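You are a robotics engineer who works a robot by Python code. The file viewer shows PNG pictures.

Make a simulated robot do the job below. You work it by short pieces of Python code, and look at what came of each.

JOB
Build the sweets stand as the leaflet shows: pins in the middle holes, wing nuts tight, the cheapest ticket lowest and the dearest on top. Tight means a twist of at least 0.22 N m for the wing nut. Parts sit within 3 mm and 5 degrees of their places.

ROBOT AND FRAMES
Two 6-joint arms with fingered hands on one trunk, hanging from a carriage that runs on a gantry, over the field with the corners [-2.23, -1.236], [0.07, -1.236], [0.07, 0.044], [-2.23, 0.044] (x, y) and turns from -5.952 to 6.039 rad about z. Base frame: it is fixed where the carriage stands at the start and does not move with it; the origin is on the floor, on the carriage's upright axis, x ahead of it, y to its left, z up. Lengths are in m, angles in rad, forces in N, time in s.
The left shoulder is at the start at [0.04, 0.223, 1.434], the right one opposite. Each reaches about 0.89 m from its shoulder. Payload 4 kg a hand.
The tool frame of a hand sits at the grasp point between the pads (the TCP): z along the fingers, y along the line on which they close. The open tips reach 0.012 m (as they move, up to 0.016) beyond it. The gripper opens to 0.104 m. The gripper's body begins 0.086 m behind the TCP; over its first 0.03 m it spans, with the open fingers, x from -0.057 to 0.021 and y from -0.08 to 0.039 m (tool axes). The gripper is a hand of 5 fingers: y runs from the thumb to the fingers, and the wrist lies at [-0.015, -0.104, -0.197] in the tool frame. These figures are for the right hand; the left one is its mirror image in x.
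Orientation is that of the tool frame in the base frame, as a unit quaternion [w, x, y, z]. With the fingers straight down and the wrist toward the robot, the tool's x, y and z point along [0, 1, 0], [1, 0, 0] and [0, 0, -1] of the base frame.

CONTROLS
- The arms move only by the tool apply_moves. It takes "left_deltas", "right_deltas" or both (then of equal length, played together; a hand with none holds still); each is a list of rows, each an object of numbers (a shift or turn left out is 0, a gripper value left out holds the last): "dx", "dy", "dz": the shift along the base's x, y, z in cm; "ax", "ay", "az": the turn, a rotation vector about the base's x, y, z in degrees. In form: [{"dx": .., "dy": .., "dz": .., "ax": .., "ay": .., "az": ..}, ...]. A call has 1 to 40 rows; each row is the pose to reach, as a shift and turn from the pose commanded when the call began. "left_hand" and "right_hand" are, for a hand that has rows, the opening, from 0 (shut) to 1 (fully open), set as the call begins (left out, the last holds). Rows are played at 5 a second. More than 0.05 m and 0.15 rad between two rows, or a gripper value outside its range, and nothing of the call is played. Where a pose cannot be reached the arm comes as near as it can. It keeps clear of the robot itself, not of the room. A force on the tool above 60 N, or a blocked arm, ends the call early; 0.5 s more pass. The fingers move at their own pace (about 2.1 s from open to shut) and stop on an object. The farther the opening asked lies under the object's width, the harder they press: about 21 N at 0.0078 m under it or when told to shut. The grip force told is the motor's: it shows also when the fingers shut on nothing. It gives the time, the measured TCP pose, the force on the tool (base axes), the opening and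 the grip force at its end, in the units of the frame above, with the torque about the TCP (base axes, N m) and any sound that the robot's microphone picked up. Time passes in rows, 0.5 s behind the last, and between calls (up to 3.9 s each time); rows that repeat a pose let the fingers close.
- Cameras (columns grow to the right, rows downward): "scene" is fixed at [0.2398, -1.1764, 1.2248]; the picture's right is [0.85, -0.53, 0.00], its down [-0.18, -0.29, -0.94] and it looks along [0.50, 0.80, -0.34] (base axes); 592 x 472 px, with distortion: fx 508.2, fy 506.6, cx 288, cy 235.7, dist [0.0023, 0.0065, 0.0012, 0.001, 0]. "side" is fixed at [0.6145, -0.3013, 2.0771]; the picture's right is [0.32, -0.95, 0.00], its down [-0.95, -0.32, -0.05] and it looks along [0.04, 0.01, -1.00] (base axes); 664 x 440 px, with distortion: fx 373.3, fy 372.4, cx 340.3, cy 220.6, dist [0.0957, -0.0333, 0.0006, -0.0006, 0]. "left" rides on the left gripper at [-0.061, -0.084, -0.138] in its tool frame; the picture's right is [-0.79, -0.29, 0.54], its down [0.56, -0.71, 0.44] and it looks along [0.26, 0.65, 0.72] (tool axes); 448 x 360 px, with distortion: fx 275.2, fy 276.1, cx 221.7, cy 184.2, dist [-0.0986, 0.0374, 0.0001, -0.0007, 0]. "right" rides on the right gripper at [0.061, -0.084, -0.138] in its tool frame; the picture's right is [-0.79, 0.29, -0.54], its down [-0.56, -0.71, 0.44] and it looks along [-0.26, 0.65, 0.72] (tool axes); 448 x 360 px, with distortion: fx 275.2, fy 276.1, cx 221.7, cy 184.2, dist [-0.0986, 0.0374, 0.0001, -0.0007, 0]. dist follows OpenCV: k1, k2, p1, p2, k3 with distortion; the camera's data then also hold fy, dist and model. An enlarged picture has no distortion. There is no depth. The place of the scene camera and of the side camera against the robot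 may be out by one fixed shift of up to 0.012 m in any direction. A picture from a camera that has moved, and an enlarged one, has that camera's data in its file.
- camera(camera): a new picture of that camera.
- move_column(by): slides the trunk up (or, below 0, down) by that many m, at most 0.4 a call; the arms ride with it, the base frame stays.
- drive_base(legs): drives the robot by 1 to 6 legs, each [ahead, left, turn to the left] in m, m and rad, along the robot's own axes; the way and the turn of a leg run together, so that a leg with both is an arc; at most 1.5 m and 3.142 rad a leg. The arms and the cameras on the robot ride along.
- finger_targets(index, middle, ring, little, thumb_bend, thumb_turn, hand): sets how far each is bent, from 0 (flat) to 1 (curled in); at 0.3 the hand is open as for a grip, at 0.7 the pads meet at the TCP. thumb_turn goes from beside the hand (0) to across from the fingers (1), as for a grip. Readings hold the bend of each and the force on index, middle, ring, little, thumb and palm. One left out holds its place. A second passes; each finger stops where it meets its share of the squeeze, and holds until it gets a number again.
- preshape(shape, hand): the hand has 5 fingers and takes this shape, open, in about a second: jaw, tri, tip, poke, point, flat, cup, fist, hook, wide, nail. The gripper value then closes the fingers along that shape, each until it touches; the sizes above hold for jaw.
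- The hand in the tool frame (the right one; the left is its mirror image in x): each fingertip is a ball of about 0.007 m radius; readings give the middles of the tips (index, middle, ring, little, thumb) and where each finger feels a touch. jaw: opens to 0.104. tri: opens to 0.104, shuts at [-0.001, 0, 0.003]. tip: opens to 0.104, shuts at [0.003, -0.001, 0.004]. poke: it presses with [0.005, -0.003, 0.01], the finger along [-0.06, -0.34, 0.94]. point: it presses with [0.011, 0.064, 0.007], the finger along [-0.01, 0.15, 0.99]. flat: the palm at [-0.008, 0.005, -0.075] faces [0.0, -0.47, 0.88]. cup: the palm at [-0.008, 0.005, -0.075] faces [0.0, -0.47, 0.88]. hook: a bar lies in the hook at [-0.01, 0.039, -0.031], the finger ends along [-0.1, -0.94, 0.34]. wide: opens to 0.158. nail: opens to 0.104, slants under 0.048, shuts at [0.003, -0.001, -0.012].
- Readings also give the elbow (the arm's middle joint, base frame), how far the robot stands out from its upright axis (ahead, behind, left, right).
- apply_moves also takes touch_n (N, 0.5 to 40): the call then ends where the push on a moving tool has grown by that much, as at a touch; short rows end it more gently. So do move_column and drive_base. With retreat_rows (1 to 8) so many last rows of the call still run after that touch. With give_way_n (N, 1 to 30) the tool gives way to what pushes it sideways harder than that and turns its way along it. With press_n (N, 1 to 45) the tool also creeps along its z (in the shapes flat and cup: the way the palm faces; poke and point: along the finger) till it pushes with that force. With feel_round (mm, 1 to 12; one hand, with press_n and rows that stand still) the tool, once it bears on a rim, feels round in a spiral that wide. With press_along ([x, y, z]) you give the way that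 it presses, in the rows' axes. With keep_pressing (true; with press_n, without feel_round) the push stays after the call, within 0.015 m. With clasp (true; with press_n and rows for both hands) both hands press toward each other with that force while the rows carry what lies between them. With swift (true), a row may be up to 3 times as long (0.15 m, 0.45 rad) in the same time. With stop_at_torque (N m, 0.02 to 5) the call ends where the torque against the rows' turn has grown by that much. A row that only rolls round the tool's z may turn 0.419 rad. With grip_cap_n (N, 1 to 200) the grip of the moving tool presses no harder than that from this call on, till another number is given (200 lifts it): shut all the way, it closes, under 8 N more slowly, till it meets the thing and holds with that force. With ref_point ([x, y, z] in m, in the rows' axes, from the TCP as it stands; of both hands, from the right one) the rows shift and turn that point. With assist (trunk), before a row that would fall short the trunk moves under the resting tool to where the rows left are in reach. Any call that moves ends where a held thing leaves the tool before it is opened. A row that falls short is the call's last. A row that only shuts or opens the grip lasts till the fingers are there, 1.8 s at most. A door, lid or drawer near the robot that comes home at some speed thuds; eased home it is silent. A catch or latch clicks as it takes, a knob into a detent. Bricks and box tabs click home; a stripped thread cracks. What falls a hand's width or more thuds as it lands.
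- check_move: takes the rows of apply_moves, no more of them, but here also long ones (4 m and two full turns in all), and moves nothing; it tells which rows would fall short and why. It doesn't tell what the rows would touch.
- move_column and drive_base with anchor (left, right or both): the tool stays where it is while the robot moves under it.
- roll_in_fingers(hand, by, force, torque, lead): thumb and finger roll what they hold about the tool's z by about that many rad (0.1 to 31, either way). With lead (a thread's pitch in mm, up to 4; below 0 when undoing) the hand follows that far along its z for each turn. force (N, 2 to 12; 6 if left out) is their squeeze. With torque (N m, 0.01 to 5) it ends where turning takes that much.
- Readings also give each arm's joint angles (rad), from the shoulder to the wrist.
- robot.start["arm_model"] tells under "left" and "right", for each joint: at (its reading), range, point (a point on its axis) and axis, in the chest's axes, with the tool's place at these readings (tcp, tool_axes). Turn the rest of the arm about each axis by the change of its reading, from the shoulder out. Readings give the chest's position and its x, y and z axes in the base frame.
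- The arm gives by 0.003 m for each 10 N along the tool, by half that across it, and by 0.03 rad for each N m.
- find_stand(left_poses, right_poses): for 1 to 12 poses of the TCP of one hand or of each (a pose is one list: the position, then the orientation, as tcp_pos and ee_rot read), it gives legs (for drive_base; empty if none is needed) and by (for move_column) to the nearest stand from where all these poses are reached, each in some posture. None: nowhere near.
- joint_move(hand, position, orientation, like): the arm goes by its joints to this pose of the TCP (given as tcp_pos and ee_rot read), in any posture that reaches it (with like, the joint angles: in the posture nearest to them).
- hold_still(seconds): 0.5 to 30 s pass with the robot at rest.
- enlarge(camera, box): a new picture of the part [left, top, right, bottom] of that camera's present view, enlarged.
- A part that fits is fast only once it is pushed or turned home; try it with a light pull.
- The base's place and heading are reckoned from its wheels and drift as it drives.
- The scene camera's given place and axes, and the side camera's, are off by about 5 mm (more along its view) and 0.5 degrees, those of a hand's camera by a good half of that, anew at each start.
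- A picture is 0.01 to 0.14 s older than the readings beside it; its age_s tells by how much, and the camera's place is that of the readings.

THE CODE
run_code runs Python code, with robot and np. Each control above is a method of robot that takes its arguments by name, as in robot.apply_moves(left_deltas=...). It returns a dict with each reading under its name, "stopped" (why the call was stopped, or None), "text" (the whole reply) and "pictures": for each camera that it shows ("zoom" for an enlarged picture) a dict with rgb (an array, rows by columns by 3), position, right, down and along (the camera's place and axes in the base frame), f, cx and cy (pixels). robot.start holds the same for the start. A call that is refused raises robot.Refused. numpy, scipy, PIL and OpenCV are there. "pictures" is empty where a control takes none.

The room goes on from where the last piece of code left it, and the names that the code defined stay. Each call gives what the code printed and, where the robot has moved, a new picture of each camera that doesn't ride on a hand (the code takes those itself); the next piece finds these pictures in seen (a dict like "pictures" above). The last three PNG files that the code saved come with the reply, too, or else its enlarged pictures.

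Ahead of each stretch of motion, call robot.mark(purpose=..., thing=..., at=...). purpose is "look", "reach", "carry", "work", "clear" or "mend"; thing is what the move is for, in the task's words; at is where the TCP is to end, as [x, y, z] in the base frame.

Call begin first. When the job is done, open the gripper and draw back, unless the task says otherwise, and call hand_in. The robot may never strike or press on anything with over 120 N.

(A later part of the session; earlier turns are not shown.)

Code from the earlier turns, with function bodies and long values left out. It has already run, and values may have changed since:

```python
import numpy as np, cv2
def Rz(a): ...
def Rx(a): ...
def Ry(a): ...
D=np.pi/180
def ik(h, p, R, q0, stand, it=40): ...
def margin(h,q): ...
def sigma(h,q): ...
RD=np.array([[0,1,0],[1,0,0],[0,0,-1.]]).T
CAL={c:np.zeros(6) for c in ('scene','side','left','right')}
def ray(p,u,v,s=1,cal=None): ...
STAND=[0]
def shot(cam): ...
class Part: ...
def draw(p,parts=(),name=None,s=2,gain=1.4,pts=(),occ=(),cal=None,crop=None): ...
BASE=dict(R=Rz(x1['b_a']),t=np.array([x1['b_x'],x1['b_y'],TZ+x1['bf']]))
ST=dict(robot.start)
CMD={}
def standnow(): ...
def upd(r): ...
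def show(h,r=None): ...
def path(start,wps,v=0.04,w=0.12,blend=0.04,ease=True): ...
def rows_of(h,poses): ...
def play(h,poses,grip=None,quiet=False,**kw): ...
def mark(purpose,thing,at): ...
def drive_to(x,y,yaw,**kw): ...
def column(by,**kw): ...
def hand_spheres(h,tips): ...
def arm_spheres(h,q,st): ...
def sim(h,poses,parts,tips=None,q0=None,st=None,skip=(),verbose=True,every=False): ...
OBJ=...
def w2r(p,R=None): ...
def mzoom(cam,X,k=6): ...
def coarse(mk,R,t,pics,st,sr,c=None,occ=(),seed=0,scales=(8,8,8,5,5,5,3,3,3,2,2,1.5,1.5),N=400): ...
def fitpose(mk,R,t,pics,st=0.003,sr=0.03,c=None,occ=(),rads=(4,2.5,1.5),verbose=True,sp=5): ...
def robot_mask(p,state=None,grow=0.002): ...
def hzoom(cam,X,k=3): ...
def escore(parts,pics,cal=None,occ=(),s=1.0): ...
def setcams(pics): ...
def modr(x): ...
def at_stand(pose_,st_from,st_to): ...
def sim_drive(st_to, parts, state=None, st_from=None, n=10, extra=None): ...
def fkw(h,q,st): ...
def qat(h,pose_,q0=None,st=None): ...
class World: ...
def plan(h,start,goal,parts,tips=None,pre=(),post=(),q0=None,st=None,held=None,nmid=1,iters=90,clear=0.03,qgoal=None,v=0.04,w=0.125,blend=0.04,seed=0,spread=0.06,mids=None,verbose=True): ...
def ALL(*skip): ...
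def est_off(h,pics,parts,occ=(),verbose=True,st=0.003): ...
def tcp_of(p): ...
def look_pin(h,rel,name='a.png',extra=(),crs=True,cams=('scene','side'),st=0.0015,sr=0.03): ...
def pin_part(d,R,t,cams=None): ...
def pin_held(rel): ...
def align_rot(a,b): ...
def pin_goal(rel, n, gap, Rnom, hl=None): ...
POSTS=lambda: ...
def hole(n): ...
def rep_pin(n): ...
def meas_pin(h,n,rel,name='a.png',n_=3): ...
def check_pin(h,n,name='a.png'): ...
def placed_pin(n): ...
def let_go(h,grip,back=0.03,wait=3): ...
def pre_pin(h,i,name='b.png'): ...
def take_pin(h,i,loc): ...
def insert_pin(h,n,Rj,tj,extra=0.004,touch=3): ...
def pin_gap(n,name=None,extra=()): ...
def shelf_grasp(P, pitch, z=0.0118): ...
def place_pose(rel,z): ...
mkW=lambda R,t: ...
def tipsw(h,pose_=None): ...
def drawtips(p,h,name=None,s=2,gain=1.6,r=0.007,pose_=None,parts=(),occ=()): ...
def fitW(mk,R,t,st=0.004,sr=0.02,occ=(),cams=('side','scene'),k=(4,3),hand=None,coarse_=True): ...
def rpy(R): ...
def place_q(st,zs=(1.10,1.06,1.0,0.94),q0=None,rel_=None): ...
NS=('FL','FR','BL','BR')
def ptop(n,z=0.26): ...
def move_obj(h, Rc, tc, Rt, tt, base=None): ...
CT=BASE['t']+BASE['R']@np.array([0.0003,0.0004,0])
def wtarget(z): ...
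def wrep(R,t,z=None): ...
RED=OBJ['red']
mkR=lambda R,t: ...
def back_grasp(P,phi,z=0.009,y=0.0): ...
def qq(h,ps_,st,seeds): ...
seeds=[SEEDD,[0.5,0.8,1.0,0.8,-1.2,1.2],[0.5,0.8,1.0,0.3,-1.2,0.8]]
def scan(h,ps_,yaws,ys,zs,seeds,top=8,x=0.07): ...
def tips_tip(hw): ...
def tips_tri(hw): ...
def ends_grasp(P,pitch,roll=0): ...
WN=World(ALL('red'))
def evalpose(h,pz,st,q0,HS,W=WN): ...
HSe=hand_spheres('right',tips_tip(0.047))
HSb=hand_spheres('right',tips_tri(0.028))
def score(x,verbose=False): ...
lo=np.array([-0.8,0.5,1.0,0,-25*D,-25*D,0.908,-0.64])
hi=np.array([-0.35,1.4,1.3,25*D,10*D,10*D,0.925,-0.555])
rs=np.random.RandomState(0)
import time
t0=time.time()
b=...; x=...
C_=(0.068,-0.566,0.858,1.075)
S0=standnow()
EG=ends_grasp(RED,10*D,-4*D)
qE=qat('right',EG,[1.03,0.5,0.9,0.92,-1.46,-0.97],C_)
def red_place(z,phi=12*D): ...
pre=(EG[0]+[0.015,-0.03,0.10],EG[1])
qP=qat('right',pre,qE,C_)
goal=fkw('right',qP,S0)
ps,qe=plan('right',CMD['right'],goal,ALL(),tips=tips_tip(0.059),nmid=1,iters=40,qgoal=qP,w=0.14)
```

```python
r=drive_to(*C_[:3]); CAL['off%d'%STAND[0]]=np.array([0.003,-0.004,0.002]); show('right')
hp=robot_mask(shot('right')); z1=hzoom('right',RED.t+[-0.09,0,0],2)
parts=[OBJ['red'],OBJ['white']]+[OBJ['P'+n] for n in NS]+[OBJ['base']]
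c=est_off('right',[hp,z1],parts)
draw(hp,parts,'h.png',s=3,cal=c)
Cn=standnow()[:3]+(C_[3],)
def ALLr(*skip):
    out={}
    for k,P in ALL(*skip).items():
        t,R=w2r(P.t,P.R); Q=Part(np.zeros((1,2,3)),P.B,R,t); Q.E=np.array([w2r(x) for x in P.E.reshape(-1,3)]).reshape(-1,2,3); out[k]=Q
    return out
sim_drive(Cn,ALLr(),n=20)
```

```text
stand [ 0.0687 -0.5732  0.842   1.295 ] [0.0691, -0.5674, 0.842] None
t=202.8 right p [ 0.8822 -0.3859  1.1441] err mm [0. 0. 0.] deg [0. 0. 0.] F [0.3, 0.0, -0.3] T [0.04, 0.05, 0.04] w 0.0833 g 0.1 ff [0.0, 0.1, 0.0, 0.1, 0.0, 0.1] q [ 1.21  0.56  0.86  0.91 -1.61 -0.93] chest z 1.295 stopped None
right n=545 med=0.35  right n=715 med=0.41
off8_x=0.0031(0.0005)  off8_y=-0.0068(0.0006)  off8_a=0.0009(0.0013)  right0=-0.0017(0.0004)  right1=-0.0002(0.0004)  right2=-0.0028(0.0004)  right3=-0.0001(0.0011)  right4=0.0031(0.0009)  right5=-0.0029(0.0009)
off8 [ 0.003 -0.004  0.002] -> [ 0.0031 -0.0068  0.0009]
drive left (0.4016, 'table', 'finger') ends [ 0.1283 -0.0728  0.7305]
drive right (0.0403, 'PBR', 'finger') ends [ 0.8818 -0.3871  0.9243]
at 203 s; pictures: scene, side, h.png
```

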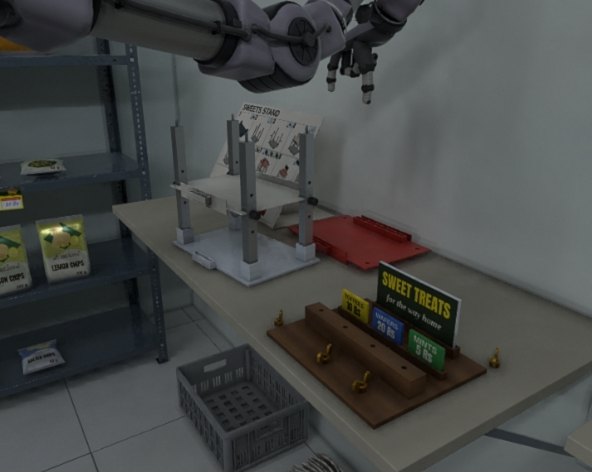

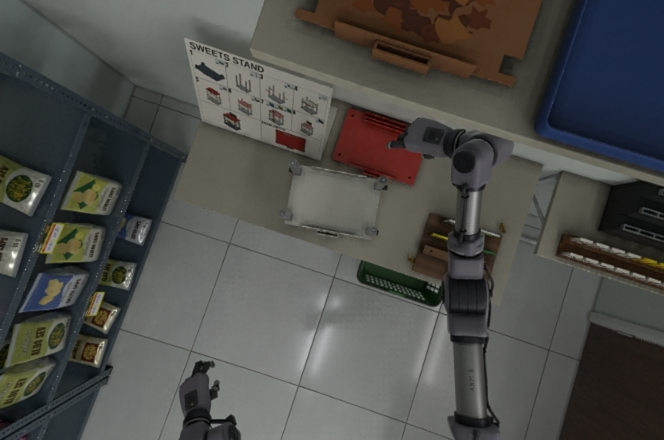

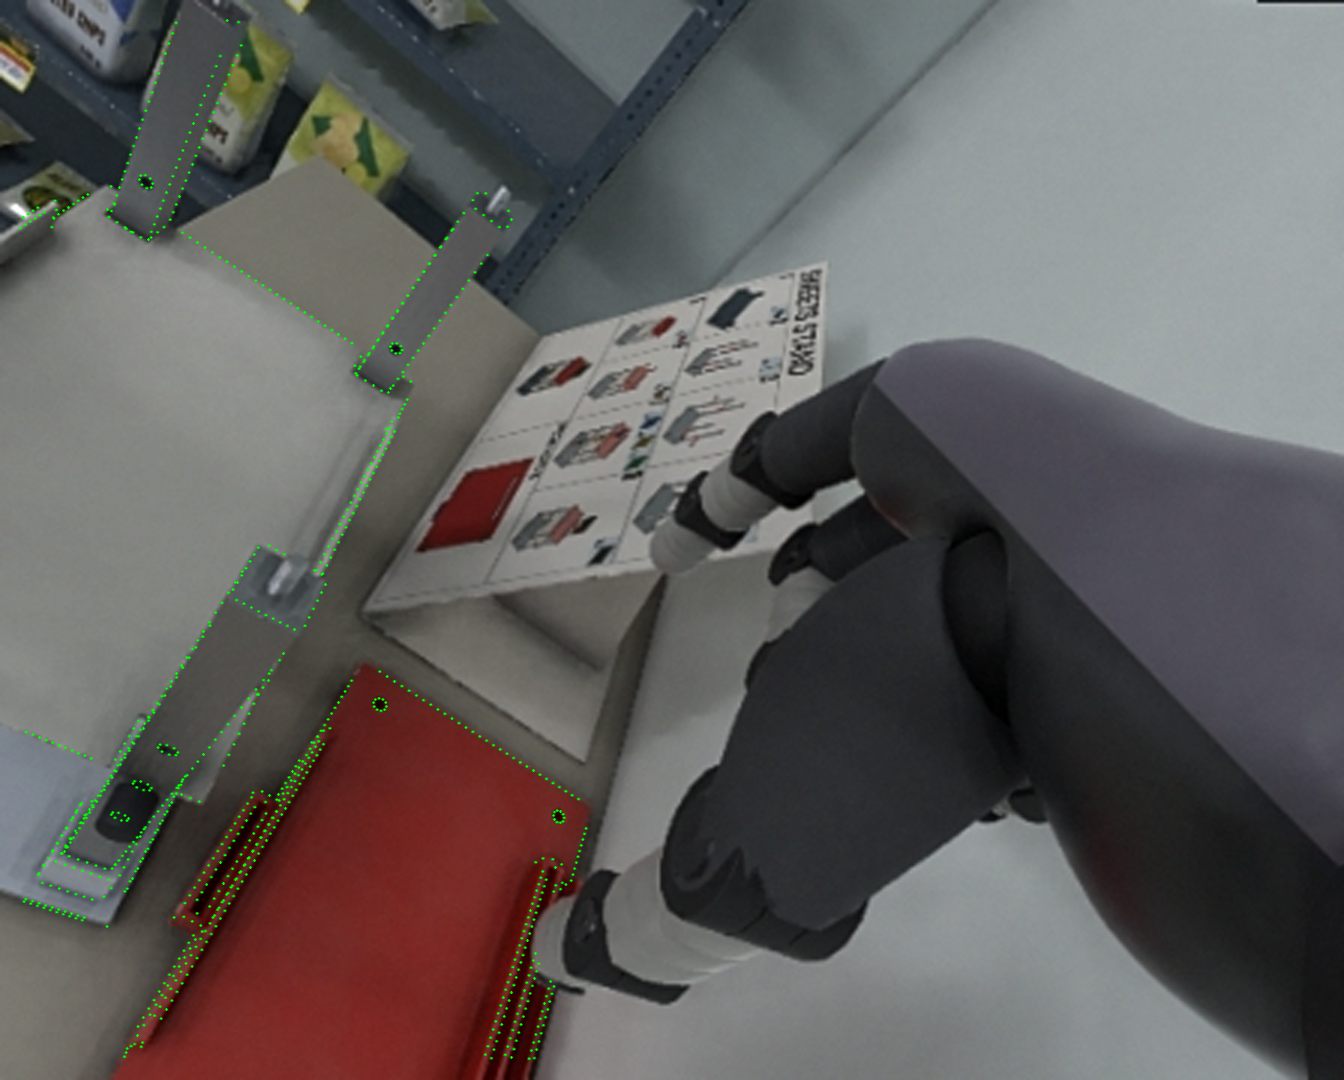

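```python
TP=np.array(ST['right_fingertips'])
def ends_grasp(P,pitch,roll=0,yaw=85*D):
    c=P.t+P.R@np.array([-0.1012,0,0.0085]); R=P.R@Rz(yaw)@Rx(roll)@Ry(-pitch)@RD
    return w2r(c-R@np.array([0.0043,-0.001,0.004]),R)
WN=World(ALLr('red')); HSe=hand_spheres('right',TP); S1=standnow()
def score(x,verbose=False):
    z,pitch,r0,r1,cx,cy=x; st=S1[:3]+(z,); P2=mkR(np.eye(3),np.array([cx,cy,RED.t[2]])); out=[]
    q=np.array([0.9,0.6,0.8,1.2,-1.3,-1.3])
    for s in (0,0.15,0.3,0.6,1):
        Pm=mkR(np.eye(3),RED.t+np.array([(cx-RED.t[0])*(s==1),(cy-RED.t[1])*s,0]))
        a=evalpose('right',ends_grasp(Pm,pitch,r0*(1-s)+r1*s),st,q,HSe,WN); q=a[2]; out.append(a)
    g=w2r(*back_grasp(P2,3*D)); out.append(evalpose('right',g,st,[0.9,0.7,0.8,0.2,-1.2,0.4],HSb,WN))
    if verbose:
        for a in out: print(round(a[0],3),a[1],a[2].round(2))
    return min(a[0] if a[1] is None else min(a[0],a[1][0]*3.5+0.005) for a in out)
lo=np.array([1.0,0,-10*D,-10*D,0.908,-0.62]); hi=np.array([1.2,7*D,10*D,10*D,0.925,-0.555])
x=np.array([1.075,5*D,0,5*D,0.908,-0.57]); b=score(x)
for it in range(300):
    x2=np.clip(x+rs.randn(6)*(hi-lo)*0.15*(rs.rand(6)<0.5)*max(0.15,1-it/300),lo,hi); s=score(x2)
    if s>b: x,b=x2,s
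print(b,x,x[1:4]/D); score(x,True)
for x_ in ([1.075,5*D,0,0,0.91,-0.565],[1.075,0*D,0,0,0.91,-0.565],[1.075,5*D,-2*D,4*D,0.908,-0.565]):
    print(x_); score(x_,True)
```

```text
0.04888158029539333 [ 1.0454  0.1194 -0.0269  0.1745  0.9092 -0.5834] [ 6.8411 -1.5423 10.    ]
0.051 (0.012545761174317764, 'PBR', 'forearm') [ 1.13  0.42  0.84  0.78 -1.49 -0.85]
0.057 (0.020814086543284822, 'table', 'thumb') [ 1.06  0.5   0.94  0.87 -1.55 -0.82]
0.059 (0.02066940414401714, 'table', 'thumb') [ 1.01  0.58  1.01  0.97 -1.59 -0.79]
0.057 (0.020359193638337554, 'table', 'thumb') [ 0.91  0.75  1.07  1.17 -1.65 -0.78]
0.049 (0.012600586804797708, 'rack', 'thumb') [ 0.47  1.15  1.39  1.71 -1.48 -0.65]
0.049 (0.016651179192158923, 'table', 'finger') [ 1.08  0.63  0.75  0.09 -1.34  0.36]
[1.075, 0.08726646259971647, 0, 0, 0.91, -0.565]
0.038 (0.006517413996115093, 'PBR', 'forearm') [ 1.16  0.41  0.71  0.75 -1.44 -0.9 ]
0.053 (0.022286877681221458, 'table', 'thumb') [ 1.05  0.47  0.88  0.83 -1.51 -0.86]
0.061 (0.022286877681221458, 'table', 'thumb') [ 0.97  0.55  1.    0.91 -1.55 -0.83]
0.066 (0.022286877681221458, 'table', 'thumb') [ 0.82  0.72  1.16  1.1  -1.57 -0.8 ]
0.049 (0.012565958998196874, 'rack', 'thumb') [ 0.32  1.16  1.55  1.59 -1.29 -0.65]
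0.044 (0.016651179192158923, 'table', 'finger') [ 1.08  0.59  0.67  0.06 -1.26  0.39]
[1.075, 0.0, 0, 0, 0.91, -0.565]
0.023 (-0.010986796895588923, 'PBR', 'forearm') [ 1.26  0.37  0.54  0.64 -1.43 -0.93]
0.045 (0.02147045026627073, 'PBR', 'forearm') [ 1.12  0.43  0.78  0.71 -1.54 -0.88]
0.056 (0.022117907941281052, 'table', 'finger') [ 1.03  0.51  0.93  0.8  -1.59 -0.84]
0.064 (0.022117907941281052, 'table', 'finger') [ 0.88  0.67  1.11  0.98 -1.64 -0.81]
0.055 (0.013915476616987155, 'rack', 'thumb') [ 0.41  1.08  1.55  1.45 -1.44 -0.61]
0.044 (0.016651179192158923, 'table', 'finger') [ 1.08  0.59  0.67  0.06 -1.26  0.39]
[1.075, 0.08726646259971647, -0.03490658503988659, 0.06981317007977318, 0.908, -0.565]
0.047 (0.004533808968458612, 'PBR', 'forearm') [ 1.11  0.4   0.79  0.74 -1.44 -0.88]
0.056 (0.021409434933826507, 'pinBR', 'palm') [ 1.03  0.48  0.92  0.83 -1.51 -0.85]
0.061 (0.022303035230122066, 'table', 'thumb') [ 0.97  0.55  1.01  0.91 -1.55 -0.83]
0.063 (0.022153564177694936, 'table', 'thumb') [ 0.85  0.71  1.12  1.1  -1.59 -0.8 ]
0.053 (0.011156217085343988, 'rack', 'thumb') [ 0.38  1.12  1.49  1.6  -1.38 -0.65]
0.046 (0.016651179192158923, 'table', 'finger') [ 1.06  0.59  0.7   0.06 -1.27  0.39]
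at 203 s; pictures: none, as the robot has not moved
```

```python
Cn=S1[:3]+(1.05,)
sim_drive(Cn,ALLr(),n=20)
EG=ends_grasp(RED,7*D,-1*D,86*D)
st0=at_stand(CMD['right'],S1,Cn)
above=(EG[0]+[0.001,-0.001,0.022],EG[1])
ps=path(st0,[(EG[0]+[0.006,-0.012,0.05],EG[1]),above],v=0.02,blend=0.02)
o=sim('right',ps+[EG],ALLr(),st=Cn,every=True)
```

```text
drive left (0.4016, 'table', 'finger') ends [ 0.1283 -0.0728  0.7055]
drive right (0.0389, 'white', 'finger') ends [ 0.8818 -0.3871  0.8993]
[ 0.8799 -0.3796  0.8958] [ 1.21  0.54  0.86  0.89 -1.6  -0.92] 0.0 (0.036, 'white', 'finger')
[ 0.8754 -0.3671  0.8891] [ 1.21  0.51  0.84  0.86 -1.59 -0.9 ] 0.0 (0.0302, 'white', 'finger')
[ 0.8696 -0.351   0.88  ] [ 1.22  0.47  0.82  0.81 -1.57 -0.87] 0.0 (0.0262, 'white', 'finger')
[ 0.8646 -0.3381  0.8667] [ 1.21  0.44  0.81  0.78 -1.55 -0.86] 0.0 (0.0214, 'red', 'tip')
[ 0.8619 -0.3318  0.8535] [ 1.19  0.43  0.8   0.78 -1.53 -0.86] 0.0 (0.009, 'red', 'tip')
[ 0.8607 -0.3291  0.8467] [ 1.18  0.42  0.8   0.78 -1.51 -0.86] 0.0 (0.0035, 'red', 'tip')
[ 0.8597 -0.3281  0.8247] [ 1.14  0.42  0.8   0.79 -1.48 -0.88] 0.0 (0.0001, 'red', 'thumb')
{'n': 7, 'err': np.float64(0.0), 'margin': np.float64(0.4), 'sigma': np.float64(0.046), 'dq': np.float64(0.05), 'clear': (6, 0.0001, 'red', 'thumb'), 'q': array([ 1.14,  0.42,  0.8 ,  0.79, -1.48, -0.88])}
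at 203 s; pictures: none, as the robot has not moved
```

```python
r=column(Cn[3]-standnow()[3])
ps=path(CMD['right'],[(EG[0]+[0.006,-0.012,0.05],EG[1]),above],v=0.02,blend=0.02)
if not r['stopped']: r=play('right',ps+[above])
hp=robot_mask(shot('right')); z1=hzoom('right',RED.t+[-0.1,0,0.01],2)
R1,t1=fitpose(mkR,RED.R,RED.t,[hp,z1],st=0.002,sr=0.003,rads=(6,3,1.5),occ=[OBJ['base']])
print(t1-RED.t,rpy(R1))
drawtips(z1,'right','h.png',pose_=tcp_of(z1),parts=[mkR(R1,t1)])
s=mzoom('side',RED.t+[-0.1,0,0.01],6); drawtips(s,'right','s2.png',parts=[RED])
print(tcp_of(z1)[0]-CMD['right'][0])
```

```text
stand [ 0.0702 -0.5731  0.8421  1.0504] None
t=207.9 right p [ 0.8621 -0.3273  0.8475] err mm [1.4 1.8 0.8] deg [ 0.04 -0.12 -0.04] F [0.4, 1.1, 0.4] T [-0.01, -0.01, -0.03] w 0.0833 g 0.1 ff [0.1, 0.1, 0.0, 0.2, 0.2, 0.0] q [ 1.18  0.42  0.79  0.78 -1.5  -0.87] chest z 1.0503 stopped None
    {"right joints allow a turn about the tool's z of": [2.269, 0.0]}
right n=203 med=0.38  right n=144 med=0.36
tx=-0.0024(0.0004)  ty=-0.0018(0.0004)  tz=0.0019(0.0005)  rx=0.0001(0.0026)  ry=-0.0028(0.0027)  rz=0.0008(0.0024)
[-0.0024 -0.0018  0.0019] [ 0.01 -0.16 -0.18]
[ 0.0013 -0.     -0.0013]
at 208 s; pictures: scene, side, h.png, s2.png
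```

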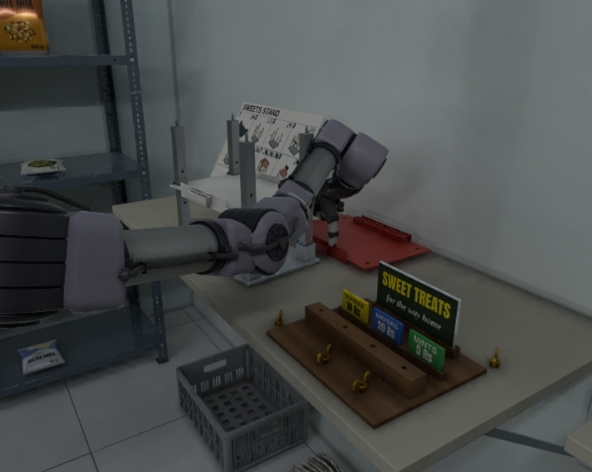

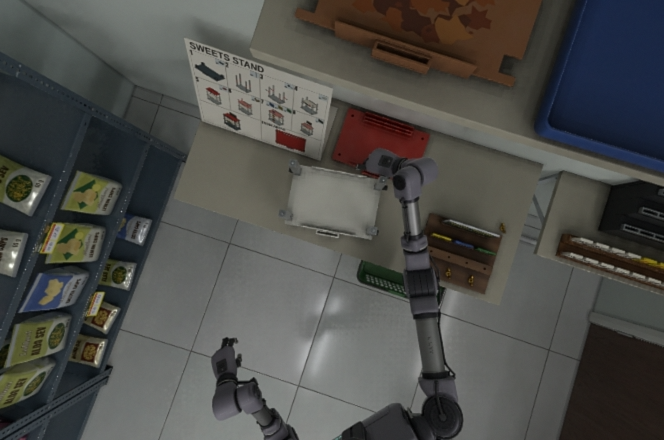

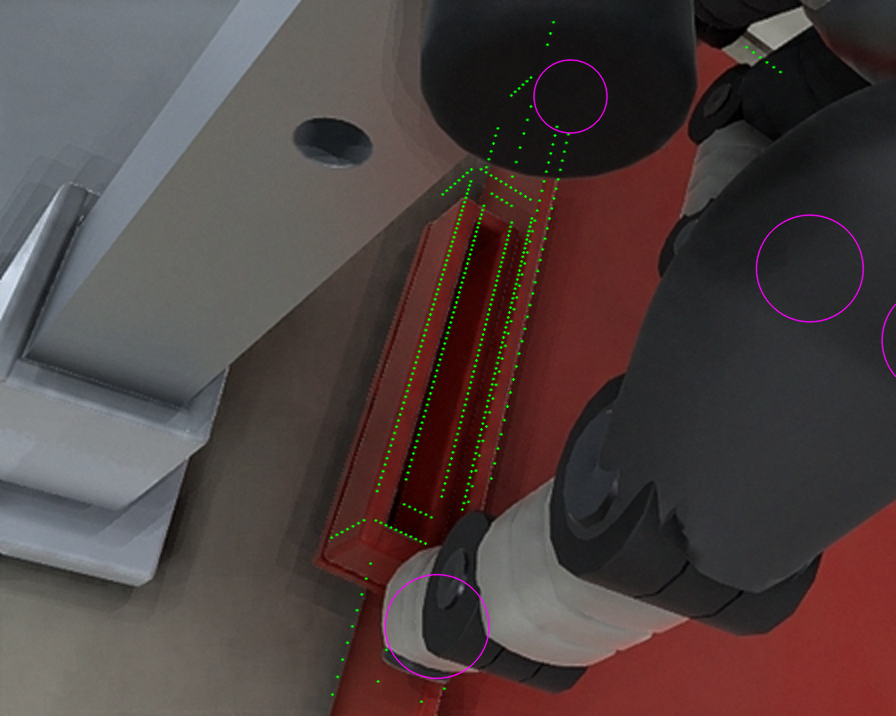

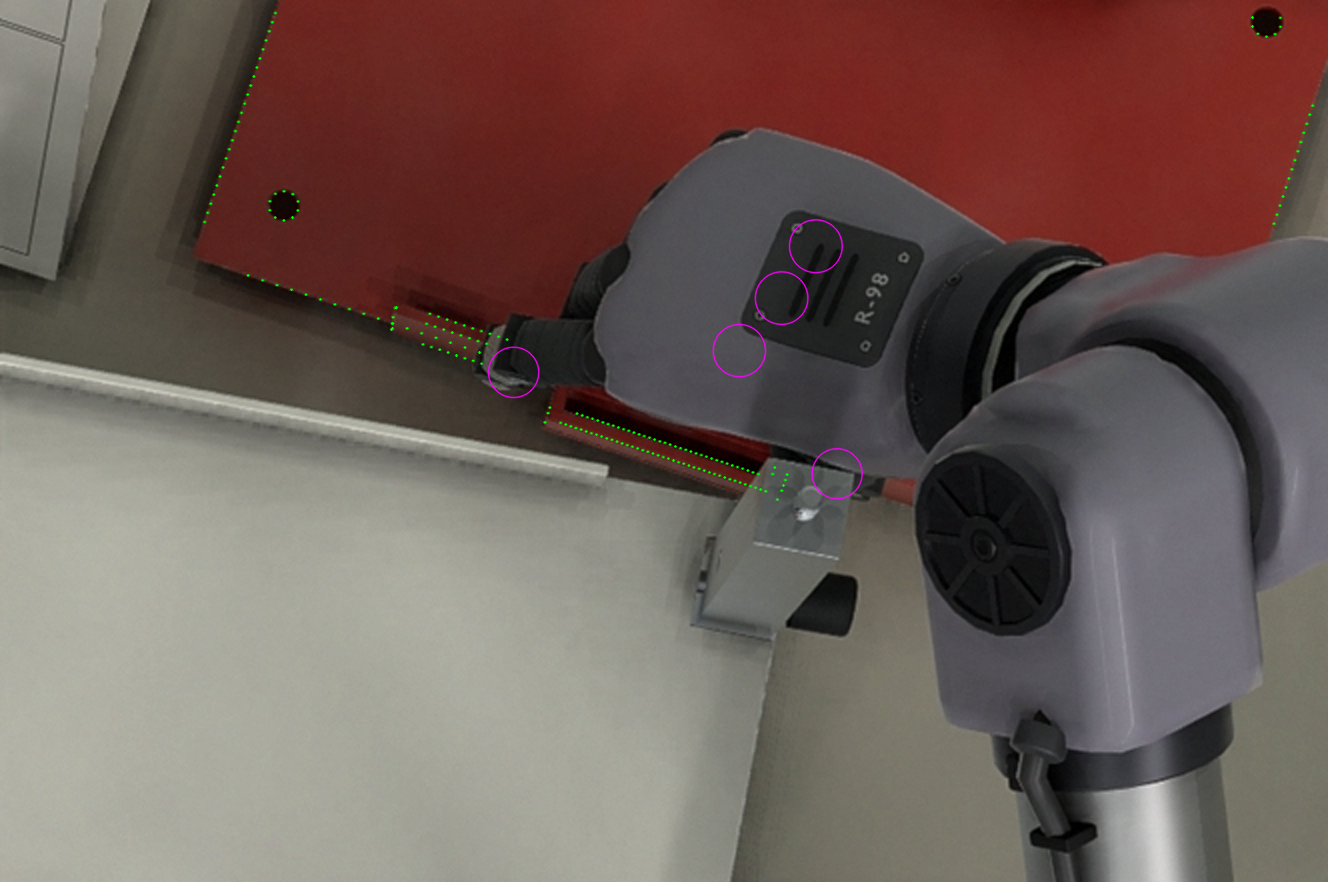

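```python
setcams([hp]); 
occ=[OBJ['base'],OBJ['PBR'],OBJ['pinBR'],OBJ['white']]
for sd_ in (0,1):
    R1,t1=coarse(mkR,RED.R,RED.t,[hp,z1],0.003,0.002,occ=occ,seed=sd_)
    R1,t1=fitpose(mkR,R1,t1,[hp,z1],st=0.002,sr=0.002,rads=(3,1.5),occ=occ,verbose=False)
    print(t1-RED.t,rpy(R1),escore([mkR(R1,t1)],[hp,z1],None,occ))
drawtips(hp,'right','h.png',pose_=tcp_of(hp),parts=[mkR(R1,t1),OBJ['base'],OBJ['PBR']],s=3)
s=mzoom('scene',RED.t+[-0.1,-0.03,0.02],6); drawtips(s,'right','s2.png',parts=[RED],pose_=tcp_of(hp),occ=occ)
print(tipsw('right',tcp_of(hp))-RED.t)
```

```text
[ 0.0019 -0.0081 -0.0068] [-0.05  0.07 -0.32] 346.38392660822217
[ 0.002  -0.0132 -0.0069] [ 0.04  0.05 -0.28] 331.7175892362741
[[-0.1012  0.0459  0.0338]
 [-0.0858 -0.0098  0.0802]
 [-0.0704 -0.0159  0.0873]
 [-0.0561 -0.0199  0.0947]
 [-0.0981 -0.0488  0.024 ]]
at 208 s; pictures: h.png, s2.png
```

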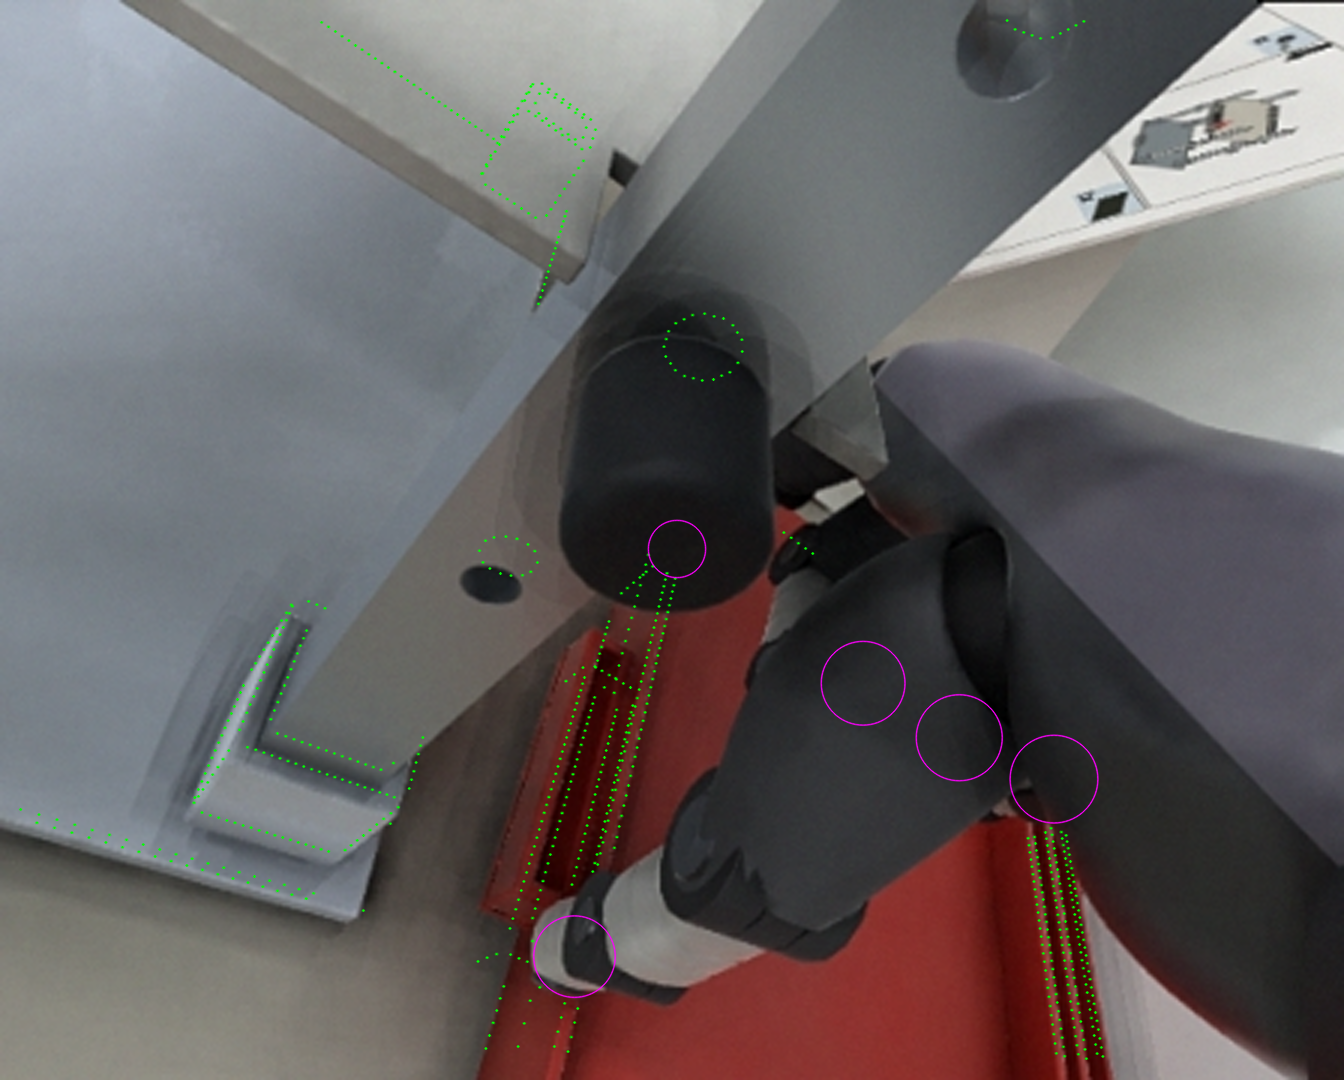

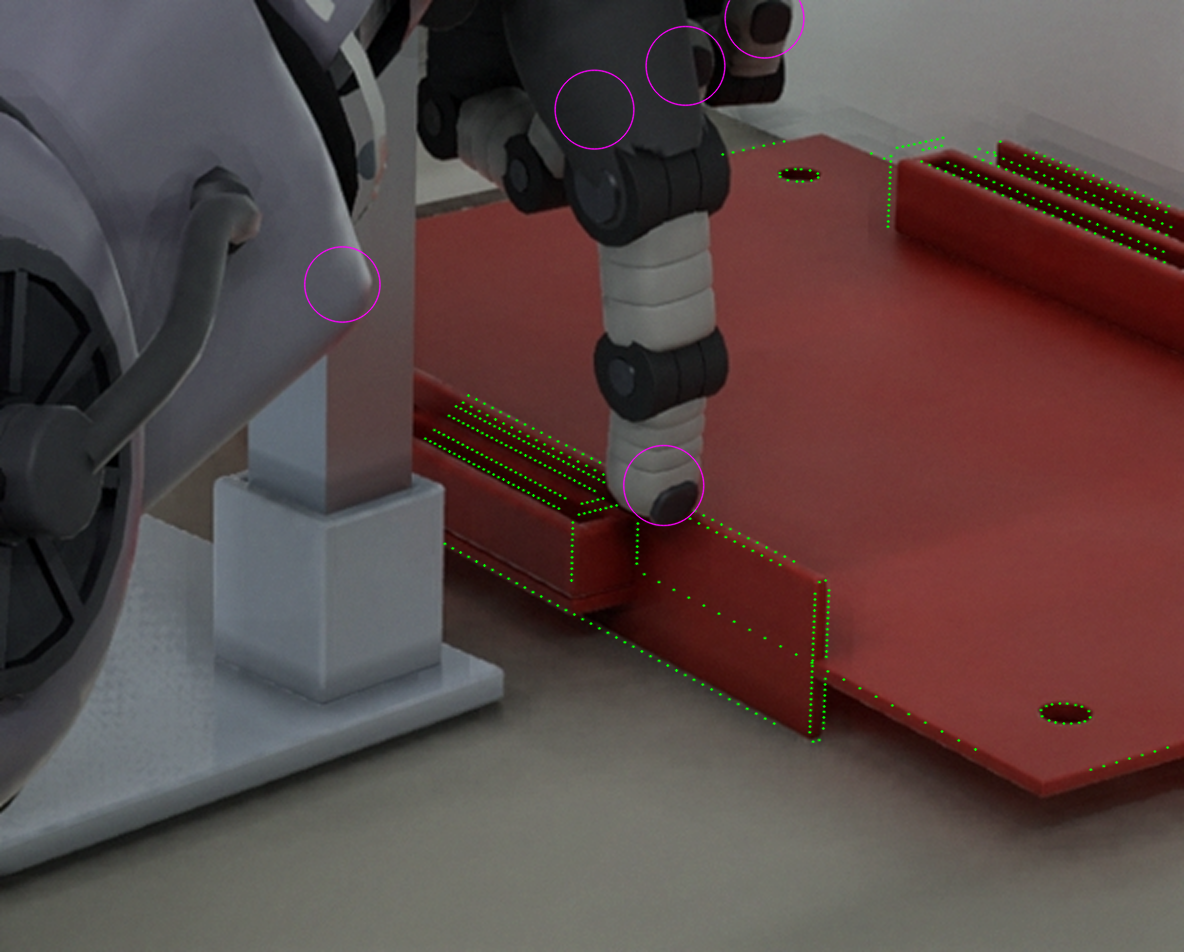

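```python
p0,R0=CMD['right']
g=(p0+np.array([-0.0012,0.0005,-0.0212]),Rz(-1.5*D)@R0)
r=play('right',[(p0+np.array([-0.0012,0.0005,-0.003]),g[1]),(g[0]+[0,0,0.009],g[1]),g],touch_n=3)
if not r['stopped']:
    r=play('right',[g]*4,grip=0.0,grip_cap_n=13)
print(ST['right_fingertips']); print(tipsw('right')-RED.t)
s=mzoom('scene',RED.t+[-0.1,-0.03,0.02],6); drawtips(s,'right','s2.png',parts=[RED],occ=occ)
hz=hzoom('right',RED.t+[-0.1,0,0.01],2); drawtips(hz,'right','h.png',pose_=tcp_of(hz))
```

```text
t=208.9 right p [ 0.8619 -0.3264  0.8465] err mm [0. 0. 0.] deg [0. 0. 0.] F [-0.8, -0.2, 0.4] T [0.03, 0.01, 0.03] w 0.0832 g 0.1 ff [0.0, 0.1, 0.0, 0.0, 0.0, 0.1] q [ 1.15  0.42  0.84  0.77 -1.5  -0.82] chest z 1.0503 stopped stopped in row 2 (right hand): the force on the tool changed by as much as was asked; the commanded pose now lies on the row's line, as far along as the tool got
    {"right joints allow a turn about the tool's z of": [2.269, -0.175], 'stopped in row 2 (right hand)': "the force on the tool changed by as much as was asked; the commanded pose now lies on the row's line, as far along as the tool got"}
[[0.01, 0.0455, 0.005], [-0.0105, -0.0029, -0.0474], [-0.0264, -0.0069, -0.0547], [-0.0411, -0.0089, -0.0621], [-0.0001, -0.0492, 0.0033]]
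[[-0.1001  0.0488  0.0349]
 [-0.0862 -0.0073  0.0814]
 [-0.071  -0.0137  0.0885]
 [-0.0568 -0.0181  0.0959]
 [-0.0993 -0.0459  0.0252]]
at 209 s; pictures: scene, side, s2.png, h.png
```

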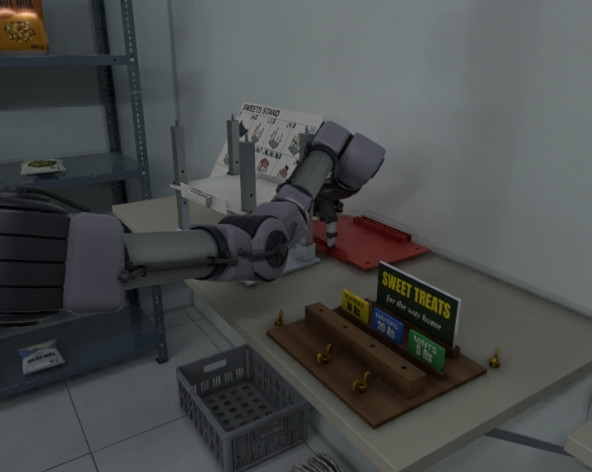

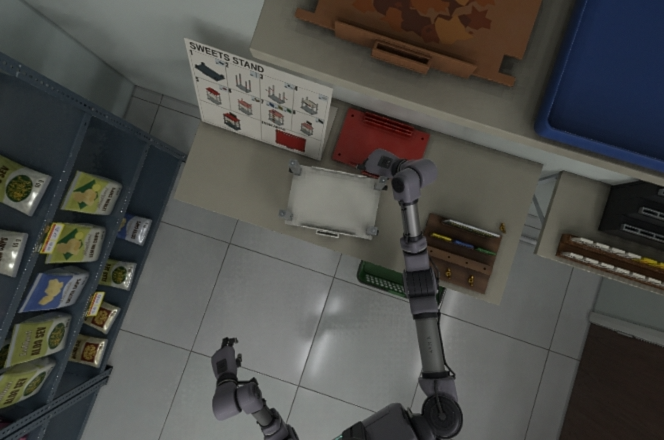

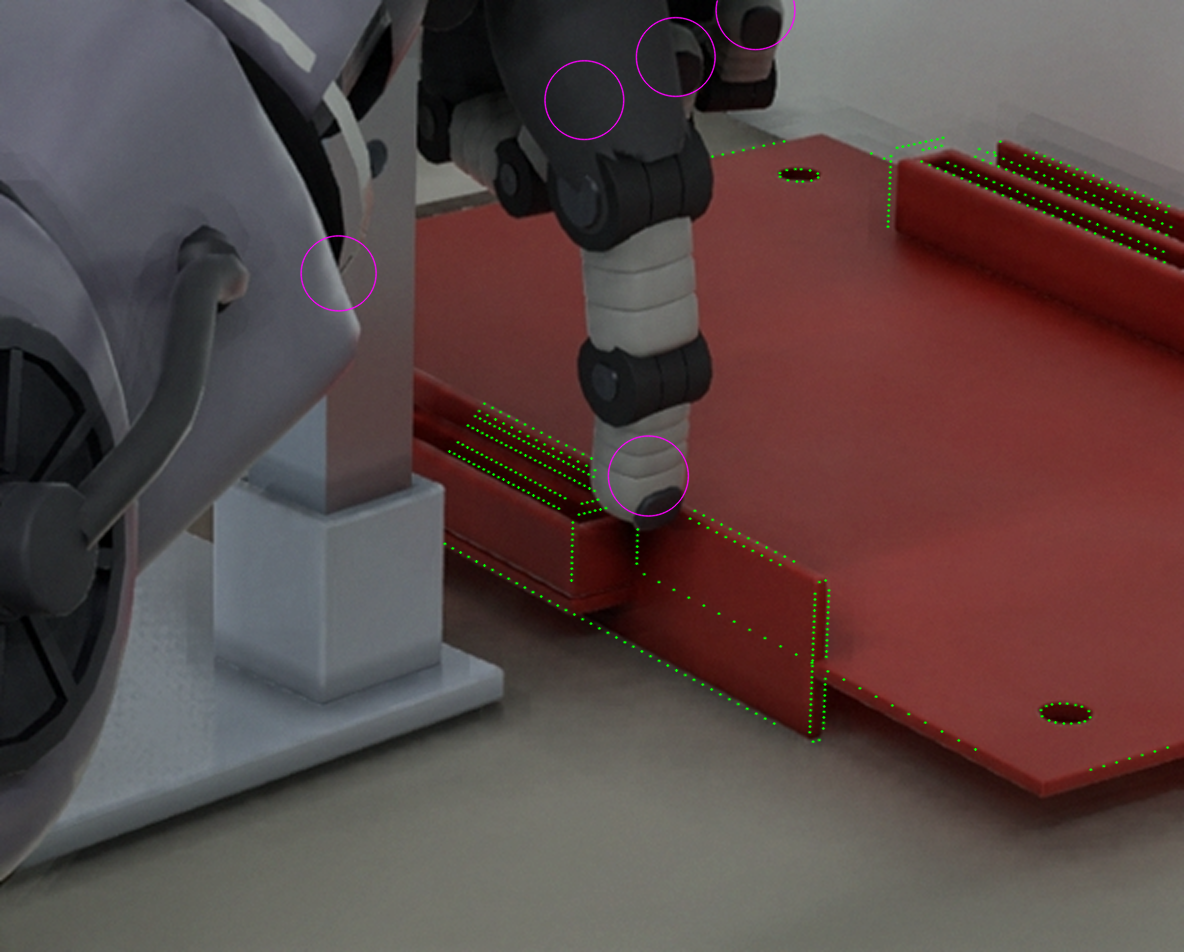

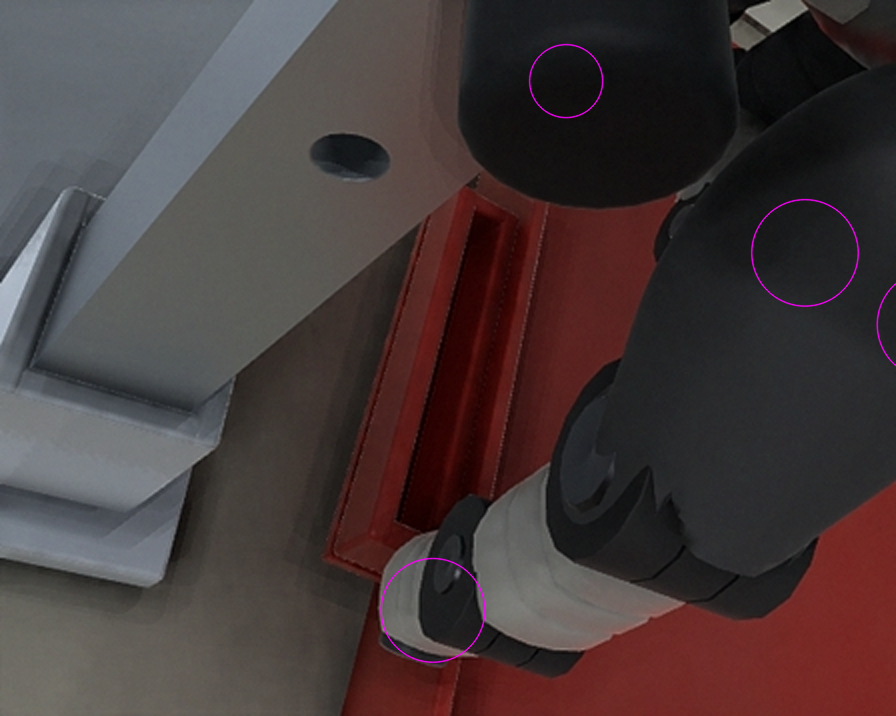

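```python
s=mzoom('side',np.array([0.83,-0.40,0.98]),6); draw(s,[OBJ['PBR'],OBJ['white']],'s2.png',gain=1.7)
s=mzoom('scene',np.array([0.82,-0.40,0.98]),4); draw(s,[],'s3.png',gain=1.9)
hp=robot_mask(shot('right')); draw(hp,[],'h.png',s=2.5,gain=1.6)
print(sim('right',[CMD['right'],g],ALLr('red'),every=True))
```

```text
[ 0.8619 -0.3264  0.8465] [ 1.16  0.42  0.85  0.77 -1.5  -0.82] 0.0 (0.0116, 'PBR', 'forearm')
[ 0.8595 -0.3286  0.8255] [ 1.11  0.42  0.86  0.78 -1.48 -0.83] 0.0 (0.0092, 'table', 'tip')
{'n': 2, 'err': np.float64(0.0), 'margin': np.float64(0.5), 'sigma': np.float64(0.051), 'dq': np.float64(0.05), 'clear': (1, 0.0092, 'table', 'tip'), 'q': array([ 1.11,  0.42,  0.86,  0.78, -1.48, -0.83])}
{'n': 2, 'err': np.float64(0.0), 'margin': np.float64(0.5), 'sigma': np.float64(0.051), 'dq': np.float64(0.05), 'clear': (1, 0.0092, 'table', 'tip'), 'q': array([ 1.11,  0.42,  0.86,  0.78, -1.48, -0.83])}
at 209 s; pictures: s2.png, s3.png, h.png
```

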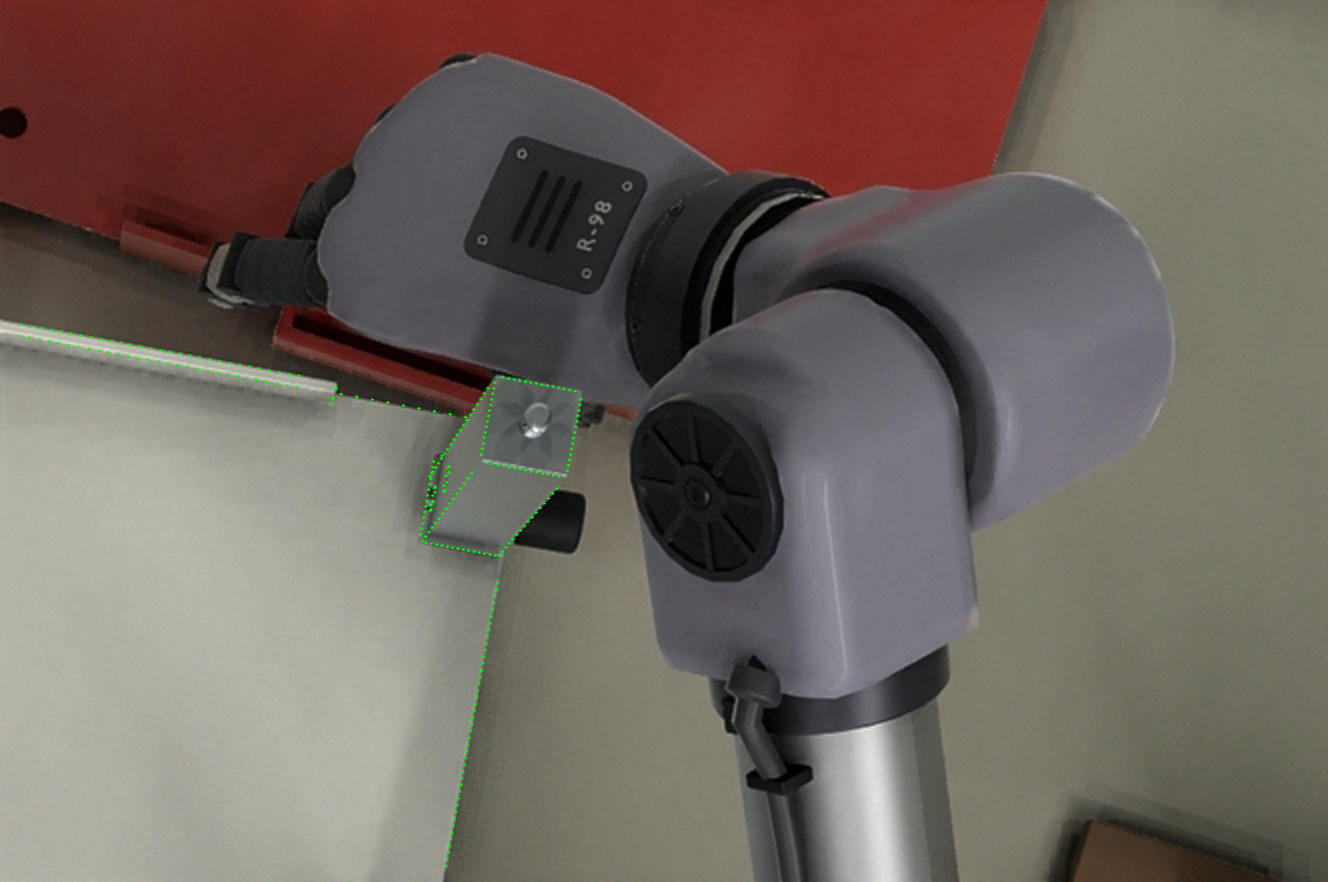

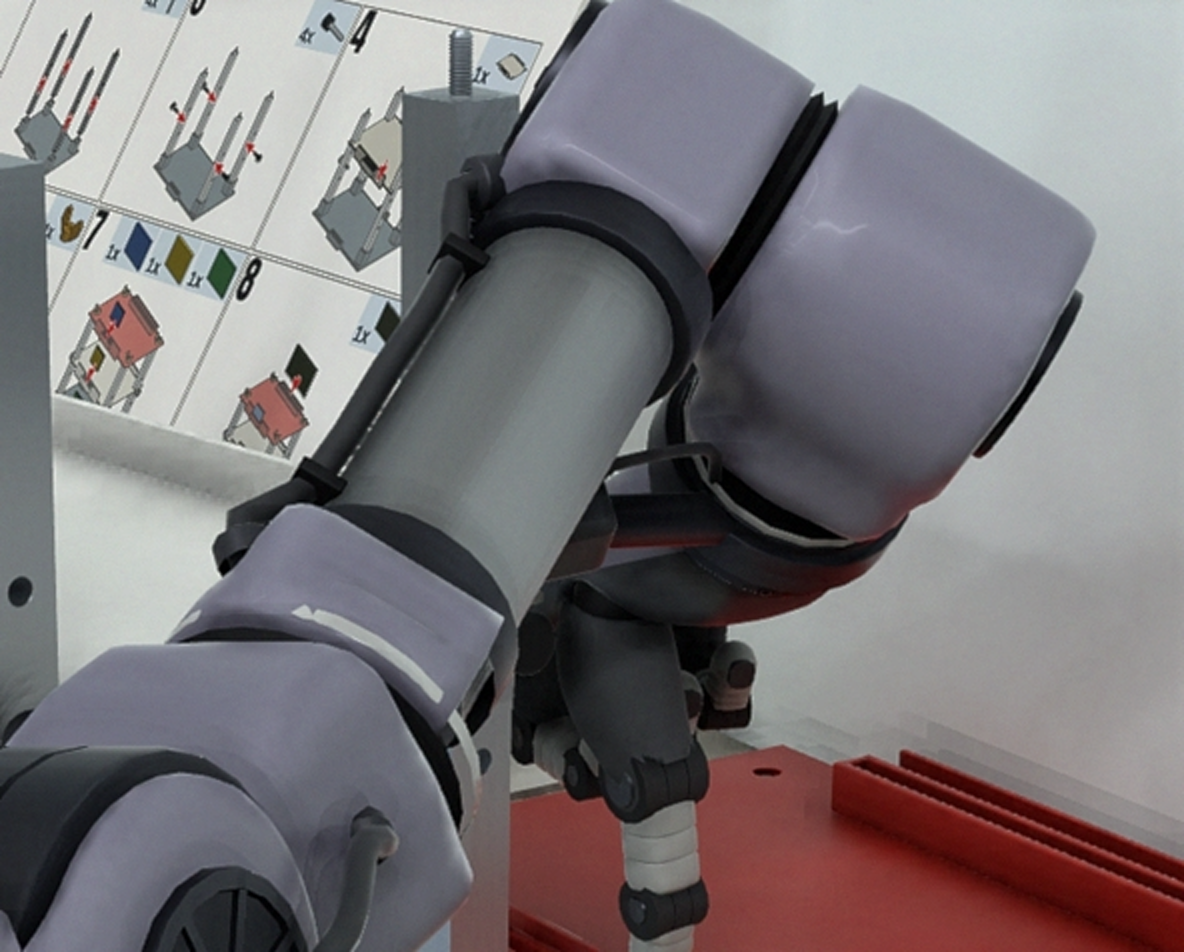

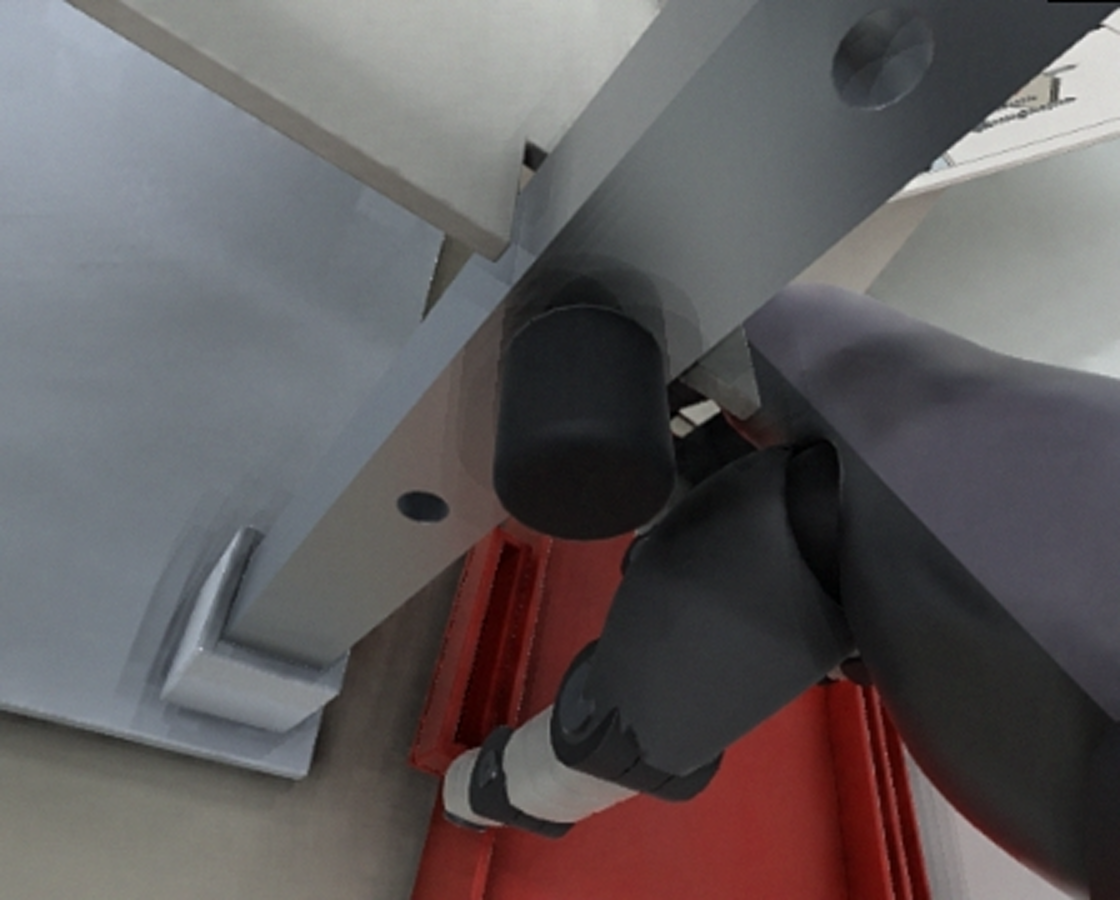

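```python
s=mzoom('side',np.array([0.83,-0.40,0.98]),6)
def onz_(p,u,v,z,sc=2):
    o,d=ray(p,u,v,sc); return o+d*(z-o[2])/d[2]
for uv in ((335,315),(400,347),(450,362),(490,374),(595,403),(640,405)):
    print(uv,[onz_(s,*uv,z)[:2].round(4) for z in (0.93,0.95,0.97)])
Wc=OBJ['white']; print('corner',Wc.t+Wc.R@np.array([0.0923,-0.1352,0]),'flange end',Wc.t+Wc.R@np.array([0.0923,-0.085,0.017]))
for uv in ((632,470),(640,560),(660,660)): print(uv,[onz_(s,*uv,z)[:2].round(4) for z in (1.03,1.06)])
print(ptop('BR'))
```

```text
(335, 315) [array([ 0.8438, -0.3132]), array([ 0.8399, -0.3129]), array([ 0.836 , -0.3126])]
(400, 347) [array([ 0.8412, -0.3318]), array([ 0.8373, -0.3312]), array([ 0.8334, -0.3306])]
(450, 362) [array([ 0.8416, -0.3453]), array([ 0.8377, -0.3445]), array([ 0.8338, -0.3436])]
(490, 374) [array([ 0.8418, -0.3561]), array([ 0.838 , -0.3551]), array([ 0.8341, -0.354 ])]
(595, 403) [array([ 0.8432, -0.3843]), array([ 0.8393, -0.3828]), array([ 0.8354, -0.3812])]
(640, 405) [array([ 0.8464, -0.3955]), array([ 0.8424, -0.3938]), array([ 0.8384, -0.3921])]
corner [ 0.8291 -0.3683  0.9403] flange end [ 0.8223 -0.3186  0.9573]
(632, 470) [array([ 0.8112, -0.3898]), array([ 0.8057, -0.3871])]
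(640, 560) [array([ 0.7915, -0.3982]), array([ 0.7865, -0.3952])]
(660, 660) [array([ 0.7704, -0.4099]), array([ 0.7661, -0.4067])]
[ 0.8066 -0.3614  1.0672]
at 209 s; pictures: 552_zoom.png
```

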